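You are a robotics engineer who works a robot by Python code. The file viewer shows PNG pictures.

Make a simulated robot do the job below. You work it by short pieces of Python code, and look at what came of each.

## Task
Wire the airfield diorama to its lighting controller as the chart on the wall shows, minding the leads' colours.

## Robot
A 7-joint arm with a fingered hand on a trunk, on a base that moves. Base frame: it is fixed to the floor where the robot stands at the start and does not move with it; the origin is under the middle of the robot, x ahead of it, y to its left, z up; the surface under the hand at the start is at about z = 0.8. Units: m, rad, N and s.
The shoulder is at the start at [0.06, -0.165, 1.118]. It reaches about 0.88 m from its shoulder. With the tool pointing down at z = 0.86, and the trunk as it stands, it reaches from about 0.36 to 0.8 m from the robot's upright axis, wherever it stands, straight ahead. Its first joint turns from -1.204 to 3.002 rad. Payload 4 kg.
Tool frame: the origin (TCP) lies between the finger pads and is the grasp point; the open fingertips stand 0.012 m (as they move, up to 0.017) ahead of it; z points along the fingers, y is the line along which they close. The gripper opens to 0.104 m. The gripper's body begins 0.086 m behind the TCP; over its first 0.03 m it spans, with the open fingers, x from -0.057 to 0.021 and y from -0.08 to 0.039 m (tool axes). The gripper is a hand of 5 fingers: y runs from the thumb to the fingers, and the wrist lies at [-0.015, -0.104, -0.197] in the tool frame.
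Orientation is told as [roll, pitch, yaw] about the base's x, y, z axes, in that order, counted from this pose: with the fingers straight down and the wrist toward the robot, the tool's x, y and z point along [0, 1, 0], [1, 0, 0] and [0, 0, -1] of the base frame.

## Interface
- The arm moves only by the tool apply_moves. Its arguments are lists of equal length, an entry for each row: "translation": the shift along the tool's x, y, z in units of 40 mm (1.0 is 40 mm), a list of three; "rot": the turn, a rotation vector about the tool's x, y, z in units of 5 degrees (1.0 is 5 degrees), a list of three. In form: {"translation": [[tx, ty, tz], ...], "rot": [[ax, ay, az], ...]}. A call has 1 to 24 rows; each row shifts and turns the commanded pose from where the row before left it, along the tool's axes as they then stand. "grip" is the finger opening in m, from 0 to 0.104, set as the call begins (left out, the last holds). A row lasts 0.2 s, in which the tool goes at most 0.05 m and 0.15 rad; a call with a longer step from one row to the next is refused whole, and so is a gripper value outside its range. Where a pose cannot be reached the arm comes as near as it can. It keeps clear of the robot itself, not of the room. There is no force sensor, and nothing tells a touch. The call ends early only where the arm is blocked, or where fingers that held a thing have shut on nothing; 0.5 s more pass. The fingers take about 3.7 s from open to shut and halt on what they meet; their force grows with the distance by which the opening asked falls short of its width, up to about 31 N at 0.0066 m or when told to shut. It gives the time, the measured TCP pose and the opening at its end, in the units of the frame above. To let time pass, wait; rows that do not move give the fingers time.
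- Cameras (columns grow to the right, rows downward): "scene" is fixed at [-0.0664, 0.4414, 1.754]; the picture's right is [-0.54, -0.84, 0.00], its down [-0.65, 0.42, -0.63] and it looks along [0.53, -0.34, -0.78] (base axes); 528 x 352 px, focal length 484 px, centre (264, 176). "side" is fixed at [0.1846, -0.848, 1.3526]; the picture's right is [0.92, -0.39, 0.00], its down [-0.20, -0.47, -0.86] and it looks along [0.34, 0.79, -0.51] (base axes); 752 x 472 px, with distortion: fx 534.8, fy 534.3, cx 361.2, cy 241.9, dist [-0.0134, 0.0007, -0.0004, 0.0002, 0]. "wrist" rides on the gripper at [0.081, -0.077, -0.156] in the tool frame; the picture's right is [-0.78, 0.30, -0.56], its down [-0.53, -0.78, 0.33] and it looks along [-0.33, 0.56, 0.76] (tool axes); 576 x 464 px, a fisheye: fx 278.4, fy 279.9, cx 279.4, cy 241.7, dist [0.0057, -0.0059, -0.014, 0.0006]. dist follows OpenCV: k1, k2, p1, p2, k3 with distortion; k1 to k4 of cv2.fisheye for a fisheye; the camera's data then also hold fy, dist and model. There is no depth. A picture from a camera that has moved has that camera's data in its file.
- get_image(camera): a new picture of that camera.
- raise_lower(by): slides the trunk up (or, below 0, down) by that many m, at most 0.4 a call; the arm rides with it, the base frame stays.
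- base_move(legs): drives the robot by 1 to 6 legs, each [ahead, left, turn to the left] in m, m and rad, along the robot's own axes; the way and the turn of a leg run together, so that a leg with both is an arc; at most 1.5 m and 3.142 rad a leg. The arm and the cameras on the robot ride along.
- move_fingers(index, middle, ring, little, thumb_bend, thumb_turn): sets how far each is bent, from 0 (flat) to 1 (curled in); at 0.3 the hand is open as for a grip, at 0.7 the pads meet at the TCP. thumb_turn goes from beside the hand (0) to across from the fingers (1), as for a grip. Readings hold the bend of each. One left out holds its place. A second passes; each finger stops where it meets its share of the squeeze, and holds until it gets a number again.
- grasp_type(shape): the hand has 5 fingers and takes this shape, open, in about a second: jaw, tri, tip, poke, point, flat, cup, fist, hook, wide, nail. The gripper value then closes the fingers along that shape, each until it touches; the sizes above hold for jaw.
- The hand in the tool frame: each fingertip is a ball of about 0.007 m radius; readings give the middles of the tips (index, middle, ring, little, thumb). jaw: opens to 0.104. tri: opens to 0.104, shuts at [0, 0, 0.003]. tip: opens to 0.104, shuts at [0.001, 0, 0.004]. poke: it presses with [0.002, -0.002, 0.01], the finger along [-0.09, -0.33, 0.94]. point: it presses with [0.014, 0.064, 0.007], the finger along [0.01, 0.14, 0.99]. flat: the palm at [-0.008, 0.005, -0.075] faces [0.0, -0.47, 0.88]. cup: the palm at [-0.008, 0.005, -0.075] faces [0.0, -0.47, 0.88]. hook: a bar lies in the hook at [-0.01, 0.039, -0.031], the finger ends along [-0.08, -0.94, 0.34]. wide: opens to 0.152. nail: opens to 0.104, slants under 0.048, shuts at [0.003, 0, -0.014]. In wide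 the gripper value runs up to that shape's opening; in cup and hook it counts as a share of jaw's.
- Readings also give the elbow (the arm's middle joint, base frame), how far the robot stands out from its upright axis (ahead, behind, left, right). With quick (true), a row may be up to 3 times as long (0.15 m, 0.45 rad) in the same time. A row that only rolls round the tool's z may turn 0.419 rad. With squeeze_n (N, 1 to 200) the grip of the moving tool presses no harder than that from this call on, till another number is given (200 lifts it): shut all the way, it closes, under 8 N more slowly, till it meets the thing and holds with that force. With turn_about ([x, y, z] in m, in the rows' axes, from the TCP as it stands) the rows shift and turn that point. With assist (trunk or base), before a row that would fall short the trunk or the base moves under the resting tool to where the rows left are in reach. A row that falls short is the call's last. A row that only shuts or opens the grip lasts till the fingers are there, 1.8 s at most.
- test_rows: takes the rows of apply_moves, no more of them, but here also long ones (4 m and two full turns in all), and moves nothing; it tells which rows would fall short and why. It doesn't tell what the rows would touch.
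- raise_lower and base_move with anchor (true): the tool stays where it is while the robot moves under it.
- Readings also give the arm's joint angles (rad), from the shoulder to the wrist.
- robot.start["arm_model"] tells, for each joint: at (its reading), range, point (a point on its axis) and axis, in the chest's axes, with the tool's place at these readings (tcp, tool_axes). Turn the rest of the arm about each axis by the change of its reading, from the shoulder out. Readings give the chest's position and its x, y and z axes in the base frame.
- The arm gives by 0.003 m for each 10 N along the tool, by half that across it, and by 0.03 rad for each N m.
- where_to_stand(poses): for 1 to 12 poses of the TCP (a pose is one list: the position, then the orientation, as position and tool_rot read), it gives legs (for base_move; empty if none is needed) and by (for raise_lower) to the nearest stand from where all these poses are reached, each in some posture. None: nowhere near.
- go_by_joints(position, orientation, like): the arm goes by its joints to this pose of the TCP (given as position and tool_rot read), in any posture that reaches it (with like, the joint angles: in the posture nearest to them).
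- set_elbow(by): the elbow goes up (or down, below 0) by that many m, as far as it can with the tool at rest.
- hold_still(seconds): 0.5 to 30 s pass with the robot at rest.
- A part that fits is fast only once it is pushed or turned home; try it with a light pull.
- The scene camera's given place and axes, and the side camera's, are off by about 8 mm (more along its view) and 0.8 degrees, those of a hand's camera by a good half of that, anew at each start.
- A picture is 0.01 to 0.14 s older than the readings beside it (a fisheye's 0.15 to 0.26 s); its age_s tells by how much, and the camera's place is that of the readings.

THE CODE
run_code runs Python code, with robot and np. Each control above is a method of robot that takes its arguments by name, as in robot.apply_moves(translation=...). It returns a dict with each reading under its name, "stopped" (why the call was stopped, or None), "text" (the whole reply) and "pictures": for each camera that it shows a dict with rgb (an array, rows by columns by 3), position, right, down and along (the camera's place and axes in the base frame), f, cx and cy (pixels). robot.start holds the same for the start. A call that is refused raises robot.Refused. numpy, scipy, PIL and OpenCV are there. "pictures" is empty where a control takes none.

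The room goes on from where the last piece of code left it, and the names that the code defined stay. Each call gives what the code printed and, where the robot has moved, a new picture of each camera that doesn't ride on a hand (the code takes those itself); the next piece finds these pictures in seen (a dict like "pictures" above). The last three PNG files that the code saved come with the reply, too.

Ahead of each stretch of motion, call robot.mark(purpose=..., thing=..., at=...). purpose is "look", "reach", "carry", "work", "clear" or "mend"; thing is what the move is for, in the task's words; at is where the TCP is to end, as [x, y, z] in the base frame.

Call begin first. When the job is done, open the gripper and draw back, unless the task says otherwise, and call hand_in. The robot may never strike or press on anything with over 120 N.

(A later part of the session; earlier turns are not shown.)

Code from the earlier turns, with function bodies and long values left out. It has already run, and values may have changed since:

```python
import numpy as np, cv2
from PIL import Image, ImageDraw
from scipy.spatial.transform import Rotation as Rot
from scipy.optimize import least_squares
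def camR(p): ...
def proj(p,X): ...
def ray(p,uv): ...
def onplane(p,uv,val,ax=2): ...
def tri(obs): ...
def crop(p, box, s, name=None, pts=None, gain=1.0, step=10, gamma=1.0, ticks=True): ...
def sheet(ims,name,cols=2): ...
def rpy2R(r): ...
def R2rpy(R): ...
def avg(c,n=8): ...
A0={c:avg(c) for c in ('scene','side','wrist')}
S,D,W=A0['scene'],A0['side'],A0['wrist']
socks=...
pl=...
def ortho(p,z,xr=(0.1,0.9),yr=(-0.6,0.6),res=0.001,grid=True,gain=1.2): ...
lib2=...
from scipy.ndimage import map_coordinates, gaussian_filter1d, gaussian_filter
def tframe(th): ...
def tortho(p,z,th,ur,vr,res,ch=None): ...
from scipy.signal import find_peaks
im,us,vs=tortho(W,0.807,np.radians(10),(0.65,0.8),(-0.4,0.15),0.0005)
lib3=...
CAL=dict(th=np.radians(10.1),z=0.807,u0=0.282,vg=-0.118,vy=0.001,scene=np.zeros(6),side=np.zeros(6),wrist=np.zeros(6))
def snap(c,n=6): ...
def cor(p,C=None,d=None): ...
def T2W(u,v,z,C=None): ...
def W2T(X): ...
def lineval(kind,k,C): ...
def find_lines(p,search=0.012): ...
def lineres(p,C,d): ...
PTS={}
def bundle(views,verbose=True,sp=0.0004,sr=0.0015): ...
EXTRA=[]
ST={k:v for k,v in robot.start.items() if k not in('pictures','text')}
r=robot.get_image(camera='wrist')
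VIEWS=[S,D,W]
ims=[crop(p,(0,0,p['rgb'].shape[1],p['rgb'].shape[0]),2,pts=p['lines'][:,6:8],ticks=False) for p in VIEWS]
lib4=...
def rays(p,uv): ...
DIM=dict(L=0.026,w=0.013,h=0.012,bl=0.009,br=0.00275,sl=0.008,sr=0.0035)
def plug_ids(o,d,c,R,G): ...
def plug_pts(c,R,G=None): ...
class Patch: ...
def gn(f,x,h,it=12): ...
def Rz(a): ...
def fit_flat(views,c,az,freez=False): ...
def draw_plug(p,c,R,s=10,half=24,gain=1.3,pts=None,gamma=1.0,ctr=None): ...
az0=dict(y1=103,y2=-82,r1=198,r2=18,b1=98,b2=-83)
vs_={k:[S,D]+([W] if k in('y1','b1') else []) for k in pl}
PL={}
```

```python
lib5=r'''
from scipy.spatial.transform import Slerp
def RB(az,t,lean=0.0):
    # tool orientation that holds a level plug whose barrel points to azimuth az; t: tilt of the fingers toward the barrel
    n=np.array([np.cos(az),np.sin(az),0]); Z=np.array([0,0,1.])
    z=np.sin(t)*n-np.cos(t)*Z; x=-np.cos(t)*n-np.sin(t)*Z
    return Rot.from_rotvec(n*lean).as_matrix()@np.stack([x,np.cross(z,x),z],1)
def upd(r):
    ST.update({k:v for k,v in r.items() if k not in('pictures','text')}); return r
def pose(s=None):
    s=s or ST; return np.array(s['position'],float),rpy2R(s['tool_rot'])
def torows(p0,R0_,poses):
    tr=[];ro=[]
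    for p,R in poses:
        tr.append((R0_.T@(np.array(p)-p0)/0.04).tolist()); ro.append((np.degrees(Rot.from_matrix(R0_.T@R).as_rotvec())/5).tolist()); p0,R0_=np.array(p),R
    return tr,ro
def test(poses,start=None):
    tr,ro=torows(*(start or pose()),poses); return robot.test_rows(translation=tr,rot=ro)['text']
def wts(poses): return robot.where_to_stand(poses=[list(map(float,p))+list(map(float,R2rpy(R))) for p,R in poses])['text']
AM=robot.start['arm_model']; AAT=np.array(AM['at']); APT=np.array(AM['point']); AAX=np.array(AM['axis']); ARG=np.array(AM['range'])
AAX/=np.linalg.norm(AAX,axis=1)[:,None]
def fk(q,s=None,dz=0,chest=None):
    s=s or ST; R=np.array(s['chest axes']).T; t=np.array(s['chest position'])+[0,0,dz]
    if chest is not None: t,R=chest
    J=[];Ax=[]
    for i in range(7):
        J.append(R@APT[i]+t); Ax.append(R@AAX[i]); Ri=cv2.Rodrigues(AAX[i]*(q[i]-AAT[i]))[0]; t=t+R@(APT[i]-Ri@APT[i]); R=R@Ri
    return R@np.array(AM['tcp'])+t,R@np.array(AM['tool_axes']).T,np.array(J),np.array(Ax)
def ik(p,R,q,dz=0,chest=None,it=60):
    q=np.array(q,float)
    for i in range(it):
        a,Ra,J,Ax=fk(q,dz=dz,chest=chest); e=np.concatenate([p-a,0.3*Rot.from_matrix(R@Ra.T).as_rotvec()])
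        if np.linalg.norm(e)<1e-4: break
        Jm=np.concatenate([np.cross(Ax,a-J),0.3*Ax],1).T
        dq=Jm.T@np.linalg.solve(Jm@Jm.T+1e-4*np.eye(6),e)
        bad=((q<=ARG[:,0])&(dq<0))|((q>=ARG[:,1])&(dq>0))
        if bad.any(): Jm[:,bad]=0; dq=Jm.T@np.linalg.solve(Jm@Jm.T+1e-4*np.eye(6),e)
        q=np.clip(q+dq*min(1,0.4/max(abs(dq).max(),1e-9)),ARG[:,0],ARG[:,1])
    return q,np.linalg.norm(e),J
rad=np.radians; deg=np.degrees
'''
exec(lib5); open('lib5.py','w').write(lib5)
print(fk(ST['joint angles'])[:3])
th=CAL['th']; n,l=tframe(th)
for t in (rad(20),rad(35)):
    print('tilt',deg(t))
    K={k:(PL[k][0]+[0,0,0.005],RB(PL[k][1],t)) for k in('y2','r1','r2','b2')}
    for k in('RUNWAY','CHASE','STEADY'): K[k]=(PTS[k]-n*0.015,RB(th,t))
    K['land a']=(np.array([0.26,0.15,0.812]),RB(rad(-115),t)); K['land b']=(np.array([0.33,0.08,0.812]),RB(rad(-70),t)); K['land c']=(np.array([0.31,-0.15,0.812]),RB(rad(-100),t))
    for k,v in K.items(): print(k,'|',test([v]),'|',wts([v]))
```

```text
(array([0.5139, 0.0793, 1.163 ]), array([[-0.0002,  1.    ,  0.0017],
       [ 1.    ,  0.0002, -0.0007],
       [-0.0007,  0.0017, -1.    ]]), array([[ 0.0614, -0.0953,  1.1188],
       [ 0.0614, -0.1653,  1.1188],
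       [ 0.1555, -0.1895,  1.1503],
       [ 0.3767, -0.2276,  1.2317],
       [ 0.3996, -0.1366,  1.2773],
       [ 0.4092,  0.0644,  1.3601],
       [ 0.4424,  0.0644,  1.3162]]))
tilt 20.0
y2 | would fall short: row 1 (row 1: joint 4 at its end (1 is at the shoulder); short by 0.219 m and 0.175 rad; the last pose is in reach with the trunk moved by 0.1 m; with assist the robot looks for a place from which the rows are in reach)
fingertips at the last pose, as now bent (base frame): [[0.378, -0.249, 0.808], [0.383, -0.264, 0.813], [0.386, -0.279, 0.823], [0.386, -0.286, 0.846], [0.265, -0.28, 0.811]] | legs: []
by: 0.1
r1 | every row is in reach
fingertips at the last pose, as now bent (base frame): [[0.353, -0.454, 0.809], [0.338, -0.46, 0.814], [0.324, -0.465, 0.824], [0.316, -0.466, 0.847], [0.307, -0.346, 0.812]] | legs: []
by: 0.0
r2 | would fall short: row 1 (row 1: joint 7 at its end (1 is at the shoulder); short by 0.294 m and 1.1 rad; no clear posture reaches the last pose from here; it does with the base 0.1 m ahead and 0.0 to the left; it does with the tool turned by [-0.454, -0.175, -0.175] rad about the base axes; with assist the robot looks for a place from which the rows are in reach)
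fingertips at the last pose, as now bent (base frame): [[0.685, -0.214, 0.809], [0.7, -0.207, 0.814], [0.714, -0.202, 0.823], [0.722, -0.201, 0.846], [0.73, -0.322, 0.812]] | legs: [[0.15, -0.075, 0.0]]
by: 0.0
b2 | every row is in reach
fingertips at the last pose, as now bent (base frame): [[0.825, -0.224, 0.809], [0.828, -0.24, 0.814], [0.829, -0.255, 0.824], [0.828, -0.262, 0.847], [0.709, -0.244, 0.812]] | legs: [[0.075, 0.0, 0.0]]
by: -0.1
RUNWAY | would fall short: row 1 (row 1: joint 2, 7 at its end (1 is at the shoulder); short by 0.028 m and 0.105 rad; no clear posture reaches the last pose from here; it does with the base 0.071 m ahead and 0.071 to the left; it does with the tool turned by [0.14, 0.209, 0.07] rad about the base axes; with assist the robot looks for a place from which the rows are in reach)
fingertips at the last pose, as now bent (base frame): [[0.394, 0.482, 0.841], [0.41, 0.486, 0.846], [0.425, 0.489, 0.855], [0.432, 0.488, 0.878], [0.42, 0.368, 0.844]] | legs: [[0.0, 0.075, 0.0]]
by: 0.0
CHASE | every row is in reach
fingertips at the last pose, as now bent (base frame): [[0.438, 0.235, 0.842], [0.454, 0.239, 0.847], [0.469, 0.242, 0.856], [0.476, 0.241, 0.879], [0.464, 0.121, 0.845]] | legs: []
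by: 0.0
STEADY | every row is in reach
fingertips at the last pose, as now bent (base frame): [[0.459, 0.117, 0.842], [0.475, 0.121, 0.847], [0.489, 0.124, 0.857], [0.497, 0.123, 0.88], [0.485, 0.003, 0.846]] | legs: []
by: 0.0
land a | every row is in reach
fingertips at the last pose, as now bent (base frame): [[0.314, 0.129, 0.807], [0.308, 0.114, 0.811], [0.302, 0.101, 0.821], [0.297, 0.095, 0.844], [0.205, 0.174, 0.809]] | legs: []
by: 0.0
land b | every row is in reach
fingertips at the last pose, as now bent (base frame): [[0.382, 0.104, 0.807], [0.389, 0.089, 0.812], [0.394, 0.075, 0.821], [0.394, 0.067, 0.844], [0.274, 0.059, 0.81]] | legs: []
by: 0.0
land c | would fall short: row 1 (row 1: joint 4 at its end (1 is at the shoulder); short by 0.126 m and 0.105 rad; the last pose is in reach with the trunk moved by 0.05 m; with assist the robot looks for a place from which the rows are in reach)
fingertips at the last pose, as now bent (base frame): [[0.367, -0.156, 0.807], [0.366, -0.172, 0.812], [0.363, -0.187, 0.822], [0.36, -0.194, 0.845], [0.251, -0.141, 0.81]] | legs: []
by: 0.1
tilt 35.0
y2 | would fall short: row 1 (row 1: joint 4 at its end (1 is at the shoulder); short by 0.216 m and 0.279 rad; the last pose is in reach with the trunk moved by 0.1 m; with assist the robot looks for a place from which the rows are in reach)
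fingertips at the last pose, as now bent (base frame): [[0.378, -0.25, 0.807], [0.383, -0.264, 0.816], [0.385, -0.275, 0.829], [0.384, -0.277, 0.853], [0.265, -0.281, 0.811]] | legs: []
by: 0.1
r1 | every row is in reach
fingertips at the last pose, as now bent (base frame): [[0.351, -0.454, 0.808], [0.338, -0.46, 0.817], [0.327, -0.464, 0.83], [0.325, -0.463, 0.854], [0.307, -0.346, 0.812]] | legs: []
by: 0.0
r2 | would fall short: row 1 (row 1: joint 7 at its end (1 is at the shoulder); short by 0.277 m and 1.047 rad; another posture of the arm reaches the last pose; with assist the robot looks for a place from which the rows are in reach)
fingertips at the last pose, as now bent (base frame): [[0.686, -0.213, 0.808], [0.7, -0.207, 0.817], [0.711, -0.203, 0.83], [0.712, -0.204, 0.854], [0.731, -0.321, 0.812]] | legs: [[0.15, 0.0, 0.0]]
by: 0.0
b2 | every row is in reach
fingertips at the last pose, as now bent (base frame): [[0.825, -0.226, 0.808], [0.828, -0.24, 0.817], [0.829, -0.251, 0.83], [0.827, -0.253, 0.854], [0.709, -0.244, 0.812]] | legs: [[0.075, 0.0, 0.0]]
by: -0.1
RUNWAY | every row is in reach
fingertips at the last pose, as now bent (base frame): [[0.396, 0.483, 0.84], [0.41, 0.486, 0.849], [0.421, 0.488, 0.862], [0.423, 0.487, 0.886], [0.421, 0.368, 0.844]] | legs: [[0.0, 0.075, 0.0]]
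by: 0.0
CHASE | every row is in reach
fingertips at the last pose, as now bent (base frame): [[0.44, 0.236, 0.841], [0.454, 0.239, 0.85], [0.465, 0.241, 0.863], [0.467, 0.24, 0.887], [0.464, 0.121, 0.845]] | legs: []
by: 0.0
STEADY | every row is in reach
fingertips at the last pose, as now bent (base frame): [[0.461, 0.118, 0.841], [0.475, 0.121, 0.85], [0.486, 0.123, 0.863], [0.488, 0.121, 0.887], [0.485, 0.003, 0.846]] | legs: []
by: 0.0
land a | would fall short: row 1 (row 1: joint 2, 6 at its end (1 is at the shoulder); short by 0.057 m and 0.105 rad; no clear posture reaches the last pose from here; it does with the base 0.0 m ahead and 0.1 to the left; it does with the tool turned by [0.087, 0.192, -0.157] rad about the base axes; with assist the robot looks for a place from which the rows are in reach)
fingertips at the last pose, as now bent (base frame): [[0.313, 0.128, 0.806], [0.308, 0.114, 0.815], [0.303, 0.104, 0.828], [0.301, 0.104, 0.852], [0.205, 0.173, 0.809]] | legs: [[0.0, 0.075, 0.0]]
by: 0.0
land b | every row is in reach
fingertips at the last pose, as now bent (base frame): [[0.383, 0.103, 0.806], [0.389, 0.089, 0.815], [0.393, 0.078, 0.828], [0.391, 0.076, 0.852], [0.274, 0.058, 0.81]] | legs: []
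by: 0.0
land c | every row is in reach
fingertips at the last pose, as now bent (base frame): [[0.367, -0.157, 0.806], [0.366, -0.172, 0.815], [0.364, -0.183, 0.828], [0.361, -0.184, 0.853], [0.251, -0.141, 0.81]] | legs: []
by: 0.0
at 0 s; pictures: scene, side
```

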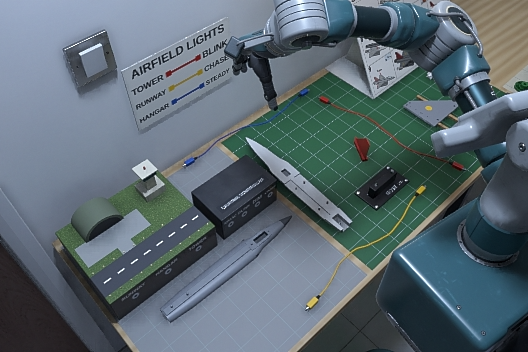

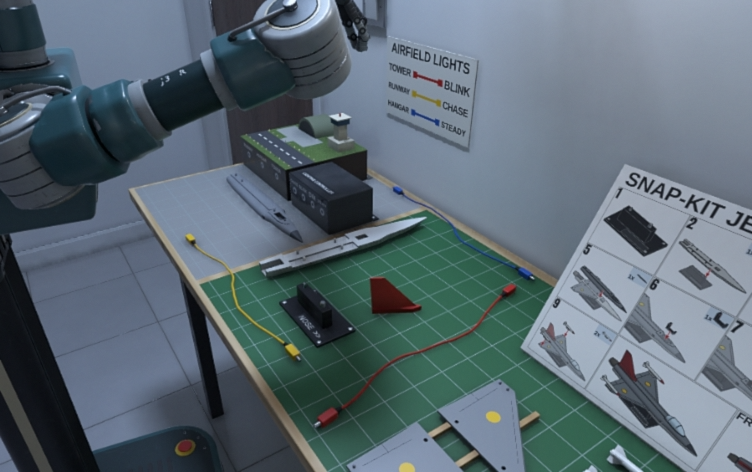

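```python
Dc=cor(D); Sc=cor(S)
for uv,z in [((212,418),0),((223,414),0),((20,280),0),((120,247),0)]: X=onplane(Dc,uv,z); print('floor',X,W2T(X))
for z in (0.2,0.3,0.35): print(z,[onplane(Dc,uv,z)[:2] for uv in [(100,449),(175,425),(205,432),(222,468)]])
for z in (1.2,1.22): print('chest',z,[onplane(Sc,uv,z)[:2] for uv in [(393,251),(488,347),(460,205)]])
print('chest side',[onplane(Dc,uv,-0.09,1) for uv in [(95,217),(0,233),(72,75)]])
t=rad(30)
K={k:(PL[k][0]+[0,0,0.005],RB(PL[k][1],t)) for k in('y2','r1','b2')}
for k in('RUNWAY','HANGAR','TOWER','CHASE','STEADY'): K[k]=(PTS[k]-n*0.015,RB(th,t))
K['land a']=(np.array([0.26,0.15,0.812]),RB(rad(-115),t)); K['land b']=(np.array([0.33,0.08,0.812]),RB(rad(-70),t)); K['land c']=(np.array([0.31,-0.15,0.812]),RB(rad(-100),t)); K['land d']=(np.array([0.28,0.0,0.812]),RB(rad(-100),t))
def shifted(ps,b):  # pose as seen from a base moved by b=(x,y,heading,dz)
    Rb=Rz(-b[2]); return [(Rb@(np.array(p)-[b[0],b[1],b[3]]),Rb@R) for p,R in ps]
for b in [(0,0.08,0,0.06),(0.02,0.08,0.17,0.08),(0.0,0.06,0.35,0.08)]:
    print(b)
    for k,v in K.items():
        ps=shifted([(v[0]+[0,0,0.2],v[1]),v],b)
        print('  ',k,'|',test(ps).split('\n')[0][:230],'|',wts(ps[1:]).replace('\n',' '))
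```

```text
floor [0.2081 0.4039 0.    ] [0.2754 0.3614 0.    ]
floor [0.2434 0.4064 0.    ] [0.3106 0.3576 0.    ]
floor [-0.4358  1.5066  0.    ] [-0.1661  1.5595  0.    ]
floor [-0.0174  1.6285  0.    ] [0.2671 1.6065 0.    ]
0.2 [array([-0.0769,  0.2305]), array([0.1091, 0.234 ]), array([0.179 , 0.1793]), array([0.1992, 0.0528])]
0.3 [array([-0.0544,  0.137 ]), array([0.1154, 0.1401]), array([0.1793, 0.0902]), array([ 0.1977, -0.0253])]
0.35 [array([-0.0432,  0.0902]), array([0.1186, 0.0932]), array([0.1794, 0.0457]), array([ 0.197 , -0.0644])]
chest 1.2 [array([0.1068, 0.1245]), array([-0.0457,  0.1187]), array([ 0.1109, -0.0039])]
chest 1.22 [array([0.1004, 0.1358]), array([-0.0466,  0.1302]), array([0.1044, 0.012 ])]
chest side [array([ 0.0996, -0.09  ,  0.9944]), array([-0.0184, -0.09  ,  0.9953]), array([ 0.1193, -0.09  ,  1.1904])]
(0, 0.08, 0, 0.06)
   y2 | would fall short: row 1, 2 (row 1: joint 4 at its end (1 is at the shoulder); short by 0.184 m and 0.209 rad; another posture of the arm reaches the last pose; with assist the robot looks for a place from which the rows are in rea | legs: [] by: 0.0
   r1 | would fall short: row 1 (row 1: joint 3, 6 at its end (1 is at the shoulder); short by 0.069 m and 0.157 rad; another posture of the arm reaches the last pose; with assist the robot looks for a place from which the rows are in rea | legs: [] by: 0.0
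   b2 | every row is in reach | legs: [[0.15, 0.0, 0.0]] by: 0.0
   RUNWAY | every row is in reach | legs: [] by: 0.0
   HANGAR | every row is in reach | legs: [] by: 0.0
   TOWER | every row is in reach | legs: [] by: 0.0
   CHASE | every row is in reach | legs: [] by: 0.0
   STEADY | would fall short: row 1, 2 (row 1: joint 7 at its end (1 is at the shoulder); short by 0.047 m and 0.436 rad; another posture of the arm reaches the last pose; with assist the robot looks for a place from which the rows are in rea | legs: [] by: 0.0
   land a | every row is in reach | legs: [] by: 0.0
   land b | every row is in reach | legs: [] by: 0.0
   land c | would fall short: row 1, 2 (row 1: joint 4 at its end (1 is at the shoulder); short by 0.116 m and 0.14 rad; another posture of the arm reaches the last pose; with assist the robot looks for a place from which the rows are in reac | legs: [] by: 0.0
   land d | would fall short: row 1, 2 (row 1: joint 4 at its end (1 is at the shoulder); short by 0.023 m and 0.035 rad; another posture of the arm reaches the last pose; with assist the robot looks for a place from which the rows are in rea | legs: [] by: 0.0
(0.02, 0.08, 0.17, 0.08)
   y2 | would fall short: row 1, 2 (row 1: joint 4 at its end (1 is at the shoulder); short by 0.289 m and 0.262 rad; another posture of the arm reaches the last pose; with assist the robot looks for a place from which the rows are in rea | legs: [] by: 0.0
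   r1 | would fall short: row 1, 2 (row 1: joint 3, 6 at its end (1 is at the shoulder); short by 0.214 m and 0.436 rad; another posture of the arm reaches the last pose; with assist the robot looks for a place from which the rows are in  | legs: [] by: 0.0
   b2 | every row is in reach | legs: [[0.075, 0.0, 0.0]] by: 0.0
   RUNWAY | every row is in reach | legs: [] by: 0.0
   HANGAR | every row is in reach | legs: [] by: 0.0
   TOWER | every row is in reach | legs: [] by: 0.0
   CHASE | every row is in reach | legs: [] by: 0.0
   STEADY | would fall short: row 1, 2 (row 1: joint 3, 7 at its end (1 is at the shoulder); short by 0.046 m and 0.297 rad; another posture of the arm reaches the last pose; with assist the robot looks for a place from which the rows are in  | legs: [] by: 0.0
   land a | every row is in reach | legs: [] by: 0.0
   land b | would fall short: row 1, 2 (row 1: joint 4 at its end (1 is at the shoulder); short by 0.044 m and 0.07 rad; another posture of the arm reaches the last pose; with assist the robot looks for a place from which the rows are in reac | legs: [] by: 0.0
   land c | would fall short: row 1, 2 (row 1: joint 4 at its end (1 is at the shoulder); short by 0.195 m and 0.244 rad; the last pose is in reach with the trunk moved by 0.05 m; with assist the robot looks for a place from which the rows ar | legs: [] by: 0.1
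   land d | would fall short: row 1, 2 (row 1: joint 4 at its end (1 is at the shoulder); short by 0.087 m and 0.14 rad; another posture of the arm reaches the last pose; with assist the robot looks for a place from which the rows are in reac | legs: [] by: 0.0
(0.0, 0.06, 0.35, 0.08)
   y2 | would fall short: row 1, 2 (row 1: joint 4 at its end (1 is at the shoulder); short by 0.331 m and 0.279 rad; another posture of the arm reaches the last pose; with assist the robot looks for a place from which the rows are in rea | legs: [] by: 0.0
   r1 | would fall short: row 1, 2 (row 1: joint 3, 4, 6 at its end (1 is at the shoulder); short by 0.278 m and 0.593 rad; another posture of the arm reaches the last pose; with assist the robot looks for a place from which the rows are  | legs: [] by: 0.0
   b2 | every row is in reach | legs: [[0.075, 0.0, 0.0]] by: 0.0
   RUNWAY | every row is in reach | legs: [] by: 0.0
   HANGAR | every row is in reach | legs: [] by: 0.0
   TOWER | every row is in reach | legs: [] by: 0.0
   CHASE | every row is in reach | legs: [] by: 0.0
   STEADY | would fall short: row 1, 2 (row 1: joint 7 at its end (1 is at the shoulder); short by 0.069 m and 0.332 rad; another posture of the arm reaches the last pose; with assist the robot looks for a place from which the rows are in rea | legs: [] by: 0.0
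   land a | every row is in reach | legs: [] by: 0.0
   land b | would fall short: row 1, 2 (row 1: joint 4 at its end (1 is at the shoulder); short by 0.044 m and 0.07 rad; another posture of the arm reaches the last pose; with assist the robot looks for a place from which the rows are in reac | legs: [] by: 0.0
   land c | would fall short: row 1, 2 (row 1: joint 4 at its end (1 is at the shoulder); short by 0.22 m and 0.297 rad; the last pose is in reach with the trunk moved by 0.05 m; with assist the robot looks for a place from which the rows are | legs: [] by: 0.1
   land d | would fall short: row 1, 2 (row 1: joint 4 at its end (1 is at the shoulder); short by 0.089 m and 0.157 rad; another posture of the arm reaches the last pose; with assist the robot looks for a place from which the rows are in rea | legs: [] by: 0.0
at 0 s; pictures: scene, side
```

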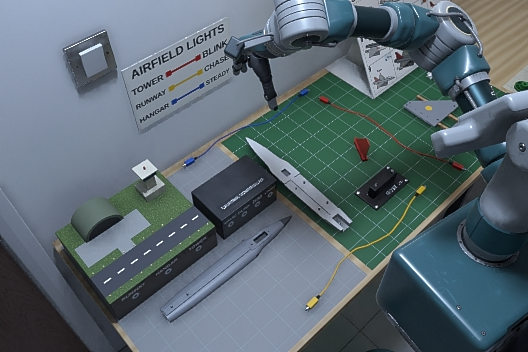

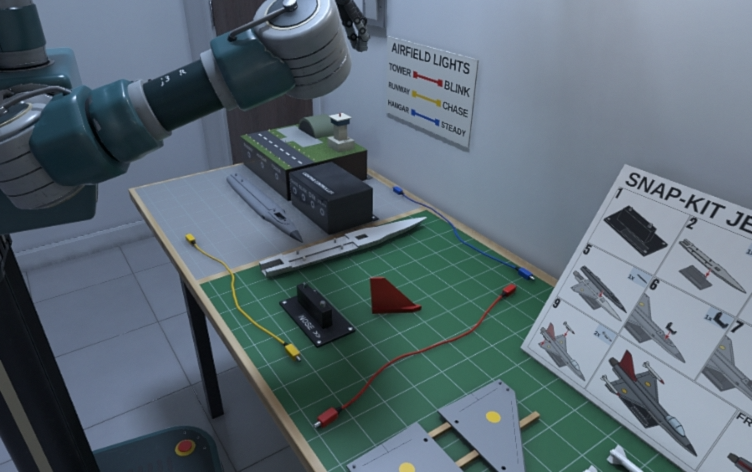

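```python
def margin(p,R,b,N=12,seed=0):
    rng=np.random.default_rng(seed); ch=(np.array([b[0]+0.0046,b[1]-0.0016,1.1189+b[3]]),Rz(b[2])); best=None
    for i in range(N):
        q0=np.array([1.0,0.5,-0.5,1.5,-1,1,0])+rng.normal(0,1,7)*[.6,.5,.7,.4,1,.6,1.5]
        q,e,J=ik(p,R,np.clip(q0,ARG[:,0],ARG[:,1]),chest=ch,it=40)
        if e<2e-3:
            m=np.minimum(q-ARG[:,0],ARG[:,1]-q).min()
            if best is None or m>best[0]: best=(round(m,2),q.round(2),J[3].round(2))
    return best
up=lambda v,h:(v[0]+[0,0,h],v[1])
for b in [(-0.13,0.12,0,0.0),(-0.13,0.12,0,0.1),(-0.10,0.10,0,0.15)]:
    print(b)
    for k,v in K.items(): print('  ',k,margin(*v,b))
    seq=[up(K['y2'],0.1),K['y2'],up(K['y2'],0.12),(np.array([0.34,0.1,1.05]),RB(rad(-35),t)),up(K['RUNWAY'],0.05),K['RUNWAY'],up(K['RUNWAY'],0.06),up(K['land a'],0.06),K['land a'],up(K['land a'],0.08),K['CHASE'],up(K['CHASE'],0.1)]
    print(' yellow',test(shifted(seq,b)).split('\n')[0][:300])
    seq=[K['STEADY'],up(K['STEADY'],0.12),(np.array([0.4,-0.2,0.97]),RB(rad(-75),t)),up(K['r1'],0.08),K['r1'],(np.array([0.42,-0.35,1.05]),RB(rad(-130),t)),(np.array([0.55,-0.28,1.3]),RB(rad(-80),t)),(np.array([0.3,0.05,1.3]),RB(rad(-10),t)),up(K['TOWER'],0.05),K['TOWER']]
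    print(' red',test(shifted(seq,b)).split('\n')[0][:300])
```

```text
(-0.13, 0.12, 0, 0.0)
   y2 (np.float64(0.33), array([ 0.27,  1.51, -0.69,  2.18,  0.43, -0.99,  0.67]), array([-0.04, -0.38,  1.09]))
   r1 (np.float64(0.33), array([ 1.75,  1.11, -2.24,  1.49, -2.09,  1.58, -1.62]), array([ 0.1 , -0.34,  1.14]))
   b2 None
   RUNWAY (np.float64(0.32), array([ 1.25, -0.08, -1.45,  1.29,  1.05, -0.83, -0.52]), array([0.25, 0.  , 1.02]))
   HANGAR (np.float64(0.55), array([ 1.3 ,  0.15, -1.51,  1.47,  1.15, -0.77, -0.54]), array([ 0.26, -0.08,  1.03]))
   TOWER (np.float64(0.75), array([ 1.38,  0.35, -1.59,  1.59,  1.29, -0.68, -0.63]), array([ 0.25, -0.14,  1.06]))
   CHASE (np.float64(0.82), array([ 1.49,  0.56, -1.74,  1.65,  1.57, -0.56, -0.87]), array([ 0.23, -0.21,  1.09]))
   STEADY (np.float64(0.9), array([ 1.23,  0.79, -1.37,  1.61, -1.45,  0.8 ,  1.87]), array([ 0.17, -0.27,  1.04]))
   land a (np.float64(0.16), array([ 1.68, -0.08, -2.06,  1.82,  1.38, -1.84,  2.16]), array([0.27, 0.  , 1.15]))
   land b (np.float64(0.35), array([ 1.53,  0.44, -1.98,  2.17,  0.58, -1.64,  1.35]), array([ 0.25, -0.17,  1.1 ]))
   land c (np.float64(0.25), array([ 1.49,  1.05, -1.96,  2.26,  0.53, -1.66,  1.36]), array([ 0.12, -0.33,  1.1 ]))
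   land d (np.float64(0.24), array([ 1.72,  0.41, -2.19,  2.23, -2.21,  1.76, -1.23]), array([ 0.25, -0.17,  1.16]))
 yellow would fall short: row 5, 6 (row 5: the arm would meet the robot's body; short by 0.042 m and 0.087 rad; another posture of the arm reaches the last pose; with assist the robot looks for a place from which the rows are in reach)
 red would fall short: row 1, 2, 3, 7, 8, 9 (row 1: joint 3, 7 at its end (1 is at the shoulder); short by 0.09 m and 0.471 rad; another posture of the arm reaches the last pose; with assist the robot looks for a place from which the rows are in reach)
(-0.13, 0.12, 0, 0.1)
   y2 (np.float64(0.51), array([ 0.3 ,  1.35, -0.93,  2.01,  0.15, -0.9 ,  0.8 ]), array([-0.03, -0.37,  1.14]))
   r1 (np.float64(0.52), array([ 1.39,  1.03, -2.05,  1.32, -2.18,  1.46, -1.55]), array([ 0.12, -0.33,  1.18]))
   b2 None
   RUNWAY (np.float64(0.29), array([ 1.1 , -0.11, -1.53,  1.14,  0.99, -0.66, -0.59]), array([0.23, 0.01, 1.07]))
   HANGAR (np.float64(0.51), array([ 1.16,  0.11, -1.6 ,  1.33,  1.07, -0.6 , -0.59]), array([ 0.24, -0.06,  1.09]))
   TOWER (np.float64(0.71), array([ 1.26,  0.31, -1.72,  1.45,  1.22, -0.5 , -0.67]), array([ 0.24, -0.13,  1.12]))
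   CHASE (np.float64(0.89), array([ 1.06,  0.51, -1.41,  1.52, -1.81,  0.66,  2.11]), array([ 0.2 , -0.19,  1.07]))
   STEADY (np.float64(1.04), array([ 1.14,  0.73, -1.5 ,  1.48, -1.38,  0.62,  1.69]), array([ 0.17, -0.26,  1.11]))
   land a (np.float64(0.2), array([ 1.43, -0.11, -2.15,  1.66,  1.16, -1.81,  2.16]), array([0.26, 0.01, 1.16]))
   land b (np.float64(0.41), array([ 1.21,  0.44, -1.96,  1.99,  0.29, -1.59,  1.29]), array([ 0.22, -0.17,  1.1 ]))
   land c (np.float64(0.44), array([ 1.17,  0.97, -1.89,  2.08,  0.31, -1.57,  1.42]), array([ 0.12, -0.32,  1.13]))
   land d (np.float64(0.26), array([ 1.5 ,  0.34, -2.31,  2.05, -2.4 ,  1.69, -1.16]), array([ 0.25, -0.15,  1.18]))
 yellow would fall short: row 2 (row 2: joint 5 at its end (1 is at the shoulder); short by 0.047 m and 0.0 rad; another posture of the arm reaches the last pose; with assist the robot looks for a place from which the rows are in reach)
 red would fall short: row 2, 3, 7, 8, 9 (row 2: joint 3, 5 at its end (1 is at the shoulder); short by 0.043 m and 0.017 rad; another posture of the arm reaches the last pose; with assist the robot looks for a place from which the rows are in reach)
(-0.1, 0.1, 0, 0.15)
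   y2 (np.float64(0.53), array([ 0.25,  1.28, -1.03,  1.99, -0.05, -0.92,  0.95]), array([-0.  , -0.39,  1.16]))
   r1 (np.float64(0.54), array([ 1.27,  1.02, -2.03,  1.36, -2.23,  1.43, -1.42]), array([ 0.14, -0.35,  1.2 ]))
   b2 None
   RUNWAY (np.float64(0.23), array([ 1.  , -0.17, -1.56,  1.07,  0.86, -0.6 , -0.54]), array([0.24, 0.01, 1.09]))
   HANGAR (np.float64(0.46), array([ 1.05,  0.06, -1.61,  1.29,  0.9 , -0.57, -0.52]), array([ 0.26, -0.07,  1.1 ]))
   TOWER (np.float64(0.66), array([ 1.12,  0.26, -1.7 ,  1.43,  1.01, -0.49, -0.56]), array([ 0.26, -0.13,  1.12]))
   CHASE (np.float64(0.81), array([ 0.96,  0.47, -1.44,  1.52, -1.97,  0.59,  2.19]), array([ 0.22, -0.2 ,  1.09]))
   STEADY (np.float64(1.01), array([ 0.92,  0.7 , -1.35,  1.51, -1.6 ,  0.61,  1.76]), array([ 0.18, -0.27,  1.11]))
   land a (np.float64(0.19), array([ 1.28, -0.18, -2.2 ,  1.55, -2.04,  1.81, -0.94]), array([0.28, 0.01, 1.16]))
   land b (np.float64(0.47), array([ 0.26,  0.33, -1.06,  1.91, -0.39, -1.53,  0.54]), array([ 0.06, -0.16,  0.96]))
   land c (np.float64(0.42), array([ 0.06,  0.69, -0.69,  2.03, -0.25, -1.58,  0.79]), array([-0.01, -0.27,  1.  ]))
   land d (np.float64(0.22), array([-0.22, -0.08, -0.48,  1.97,  2.23,  1.46, -2.78]), array([-0.1 , -0.03,  0.94]))
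 yellow would fall short: row 1, 2, 3, 11 (row 1: joint 5 at its end (1 is at the shoulder); short by 0.032 m and 0.035 rad; another posture of the arm reaches the last pose; with assist the robot looks for a place from which the rows are in reach)
 red would fall short: row 7, 8, 9 (row 7: joint 7 at its end (1 is at the shoulder); short by 0.006 m and 0.017 rad; another posture of the arm reaches the last pose; with assist the robot looks for a place from which the rows are in reach)
at 0 s; pictures: scene, side
```

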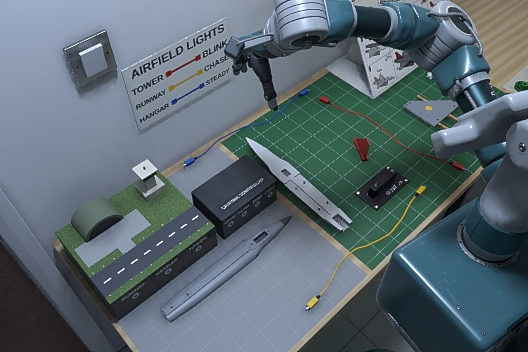

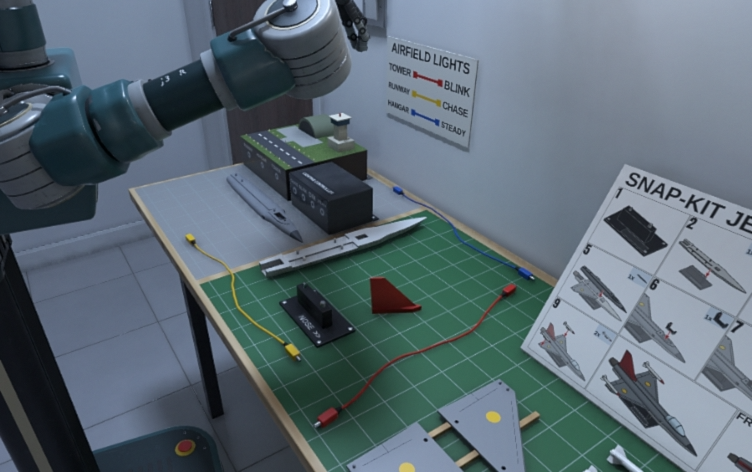

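```python
def show(r=None):
    print({k:ST[k] for k in('stopped','t','position','tool_rot','grip_width','bend','fingertips','joint angles','robot x, y, heading') if k in ST})
pre=(PL['y2'][0]+[0,0,0.16],RB(PL['y2'][1],rad(30)))
robot.mark(purpose='reach',thing='yellow lead, first plug',at=[float(v) for v in PL['y2'][0]+[0,0,0.005]])
r=upd(robot.base_move(legs=[[-0.13,0.16,0.0]])); show()
r=upd(robot.raise_lower(by=0.1)); show()
r=upd(robot.grasp_type(shape='tip')); show()
W1=snap('wrist')
r=upd(robot.go_by_joints(position=[float(v) for v in pre[0]],orientation=[float(v) for v in R2rpy(pre[1])],like=[0.7,1.4,-1.1,2.15,0.6,-1.3,1.0])); print(r['text'])
W2=snap('wrist'); S2=snap('scene',2); D2=snap('side',2)
crop(W2,(0,0,576,464),2,'a.png',ticks=False)
crop(W2,(200,150,400,420),5,'b.png',gain=1.4)
```

```text
{'stopped': None, 't': 2.1, 'position': [0.3877, 0.2403, 1.1607], 'tool_rot': [0.003, 0.002, -0.003], 'grip_width': 0.1039, 'bend': [0.3, 0.3, 0.3, 0.3, 0.3, 0.97], 'fingertips': [[0.0068, 0.0579, 0.0025], [-0.0108, 0.0586, 0.0039], [-0.0278, 0.0587, 0.0], [-0.0433, 0.0564, -0.0186], [-0.0002, -0.0592, 0.0025]], 'joint angles': [1.894, 0.237, -1.215, 1.632, -1.88, 1.852, -1.848], 'robot x, y, heading': [-0.125, 0.1608, -0.001]}
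{'stopped': None, 't': 3.9, 'position': [0.3898, 0.2407, 1.2603], 'tool_rot': [0.002, 0.002, -0.002], 'grip_width': 0.1039, 'bend': [0.3, 0.3, 0.3, 0.3, 0.3, 0.97], 'fingertips': [[0.0068, 0.0579, 0.0025], [-0.0108, 0.0586, 0.0039], [-0.0278, 0.0587, 0.0], [-0.0433, 0.0564, -0.0186], [-0.0002, -0.0592, 0.0025]], 'joint angles': [1.887, 0.237, -1.213, 1.635, -1.887, 1.854, -1.847], 'robot x, y, heading': [-0.1252, 0.1611, -0.001]}
{'stopped': None, 't': 4.8, 'position': [0.3885, 0.2401, 1.2605], 'tool_rot': [0.002, 0.002, 0.0], 'grip_width': 0.1032, 'bend': [0.31, 0.92, 0.94, 0.93, 0.3, 0.97], 'fingertips': [[-0.0002, 0.0579, 0.0027], [-0.0094, -0.0028, -0.045], [-0.0242, -0.0069, -0.053], [-0.0363, -0.0092, -0.0575], [-0.0002, -0.0592, 0.0025]], 'joint angles': [1.887, 0.237, -1.213, 1.635, -1.887, 1.854, -1.847], 'robot x, y, heading': [-0.1252, 0.1611, -0.001]}
t: 9.3
position: [0.3239, -0.2665, 0.9676]
tool_rot: [-0.523, -0.004, 0.227]
grip_width: 0.1038
shape: tip
bend: [0.3, 0.93, 0.95, 0.96, 0.3, 0.97]
fingertips: [[-0.0003, 0.0579, 0.0021], [-0.0076, -0.004, -0.0473], [-0.0254, -0.0066, -0.0555], [-0.0375, -0.0088, -0.0612], [0.0002, -0.0602, 0.0014]]
joint angles: [0.363, 1.714, -0.691, 2.178, 0.642, -0.859, 0.597]
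elbow: [-0.0661, -0.3407, 1.2563]
trunk travel left (down, up): [-0.713, 0.197]
robot x, y, heading: [-0.1252, 0.1611, -0.001]
stands out: [0.519, 0.24, 0.24, 0.578]
chest position: [-0.1261, 0.157, 1.217]
chest axes: [[1.0, -0.0019, -0.0011], [0.0019, 1.0, 0.0039], [0.0011, -0.0039, 1.0]]
at 9 s; pictures: scene, side, a.png, b.png
```

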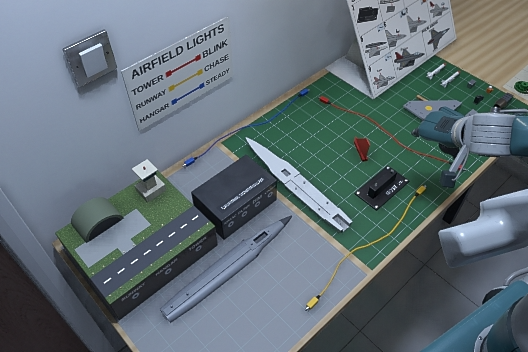

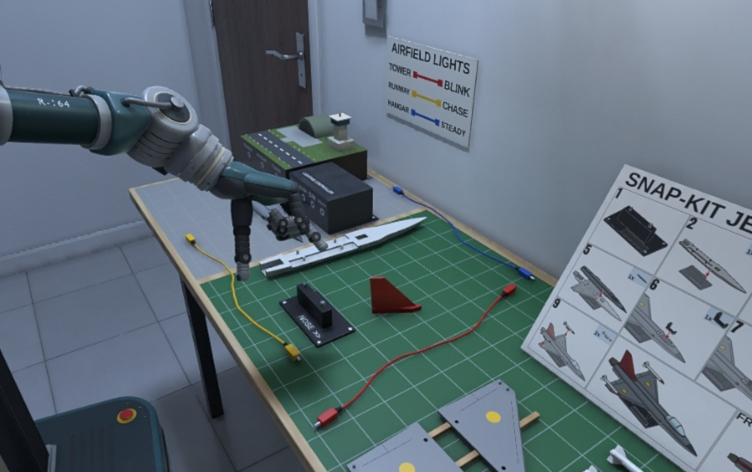

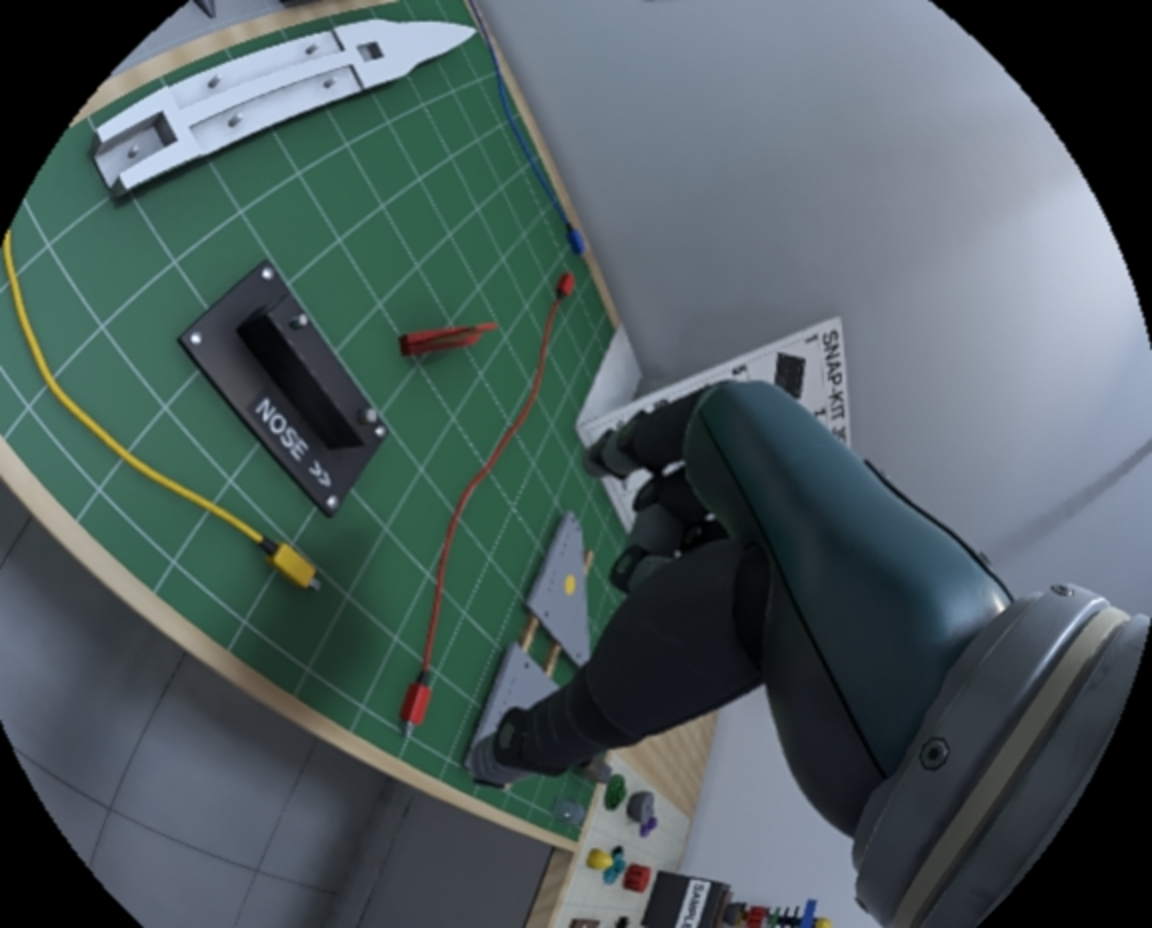

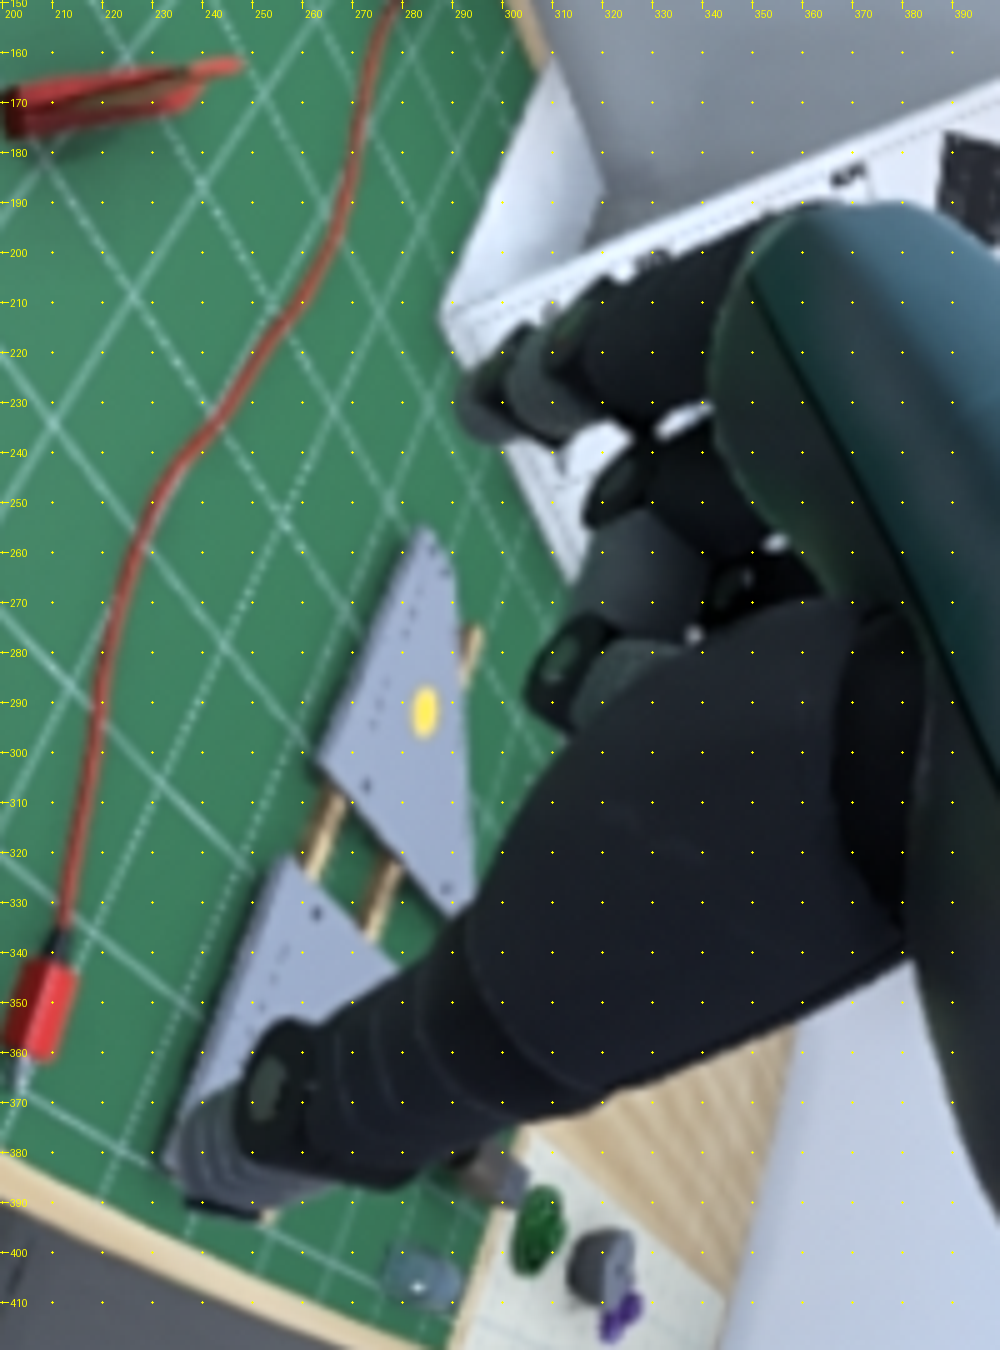

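```python
VIEWS=[S,D,W,W1,W2]
print([find_lines(p,0.01) for p in (W1,W2)]); bundle(VIEWS,False); print([find_lines(p,0.004) for p in (W1,W2)]); bundle(VIEWS)
def tips(s=None):
    s=s or ST; p,R=pose(s); return np.array(s['fingertips'])@R.T+p
def draw_tips(p,idx=(0,4),s=10,half=22,gain=1.6):
    q=cor(p); out=[]
    for i in idx:
        X=tips(p['state'])[i]; m=proj(q,X)[0]; d=X-q['position']; d/=np.linalg.norm(d); a=np.cross(d,[0,0,1]); a/=np.linalg.norm(a); b=np.cross(d,a)
        ang=np.linspace(0,2*np.pi,17); ring=X+0.007*(np.cos(ang)[:,None]*a+np.sin(ang)[:,None]*b)
        out.append(crop(p,(m[0]-half,m[1]-half,m[0]+half,m[1]+half),s,pts=list(proj(q,ring))+[m],gain=gain))
    return out
sheet(draw_tips(W1)+draw_tips(W2)+draw_tips(D2)+draw_tips(S2),'a.png',4)
for p in (W,W1,W2):
    pp,R=pose(p['state']); print(R.T@(p['position']-pp), Rot.from_matrix(R.T@camR(p).T).as_rotvec())
for k in pl:
    X=PL[k][0].copy(); X[2]=CAL['z']+0.0055
    PL[k]=fit_flat(vs_[k]+([W2] if k in('y2','r1','b2','r2') else []),X,PL[k][1],True); print(k,PL[k][0],deg(PL[k][1]),PL[k][2])
sheet([draw_plug(W2,PL[k][0],Rz(PL[k][1]),s=14) for k in('y2','r1')],'b.png')
crop(D2,(190,140,350,300),7,'c.png',gain=1.8,ticks=False)
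t=rad(30)
K={k:(PL[k][0]+[0,0,0.005],RB(PL[k][1],t)) for k in('y2','r1','b2')}
for k in('RUNWAY','HANGAR','TOWER','CHASE','STEADY'): K[k]=(PTS[k]-n*0.015,RB(th,t))
K['land a']=(np.array([0.26,0.15,0.812]),RB(rad(-115),t))
seq=[K['y2'],up(K['y2'],0.12),(np.array([0.34,0.1,1.05]),RB(rad(-35),t)),up(K['RUNWAY'],0.05),K['RUNWAY'],up(K['RUNWAY'],0.06),up(K['land a'],0.06),K['land a'],up(K['land a'],0.08),K['CHASE'],up(K['CHASE'],0.1)]
print(test(seq))
```

```text
[84, 113]
[98, 113]
0 scene 156 line med 0.03 pts 7 max 0.07 d [0. 0. 0. 0. 0. 0.]
1 side 139 line med 0.03 pts 7 max 0.07 d [0. 0. 0. 0. 0. 0.]
2 wrist 105 line med 0.06 pts 0 max 0.00 d [ 0.3 -0.  -0.3  0.3 -0.9  1.2]
3 wrist 98 line med 0.10 pts 0 max 0.00 d [-0.1  0.1  0.1  1.3  0.4  1.2]
4 wrist 113 line med 0.05 pts 0 max 0.00 d [-0.1 -0.   0.2 -1.4 -0.8 -2.6]
th 10.14 z 0.8003 u0 0.2832 vg -0.1202 vy -0.0007 sd [1.4  1.68 2.62 1.28 1.29]
scene [10.   0.3  3.1 -5.9 -3.6  1.6]
side [ 1.3  2.7 -3.6 -2.6  1.5  0.1]
wrist [ 1.  -0.6  4.6 -3.2 -2.2 -1.1]
sd wrist [1.1  1.96 2.42 1.18 1.08 1.37]
[ 0.0811 -0.0775 -0.1558] [-0.6758  0.6725  2.5055]
[ 0.0813 -0.0763 -0.1564] [-0.6768  0.6711  2.5087]
[ 0.0816 -0.077  -0.1551] [-0.6705  0.6753  2.505 ]
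y1 [0.2329 0.1238 0.8056] 102.17474989902249 9.407661644611455
y2 [ 0.3243 -0.2696  0.8055] -76.73892863488841 9.124994029616657
r1 [ 0.3299 -0.4039  0.8058] 200.73192730330527 7.787540921694829
r2 [ 0.7113 -0.2694  0.8056] 19.812354078812607 8.059263081867977
b1 [0.7144 0.1611 0.8056] 96.31653803296858 9.189905482823841
b2 [ 0.7696 -0.2383  0.8049] -81.35162830960506 9.380660021343077
every row is in reach
fingertips at the last pose, as now bent (base frame): [[0.445, 0.234, 0.942], [0.438, 0.17, 0.989], [0.45, 0.169, 1.004], [0.457, 0.169, 1.015], [0.465, 0.118, 0.942]]
at 9 s; pictures: scene, side, a.png, b.png, c.png
```

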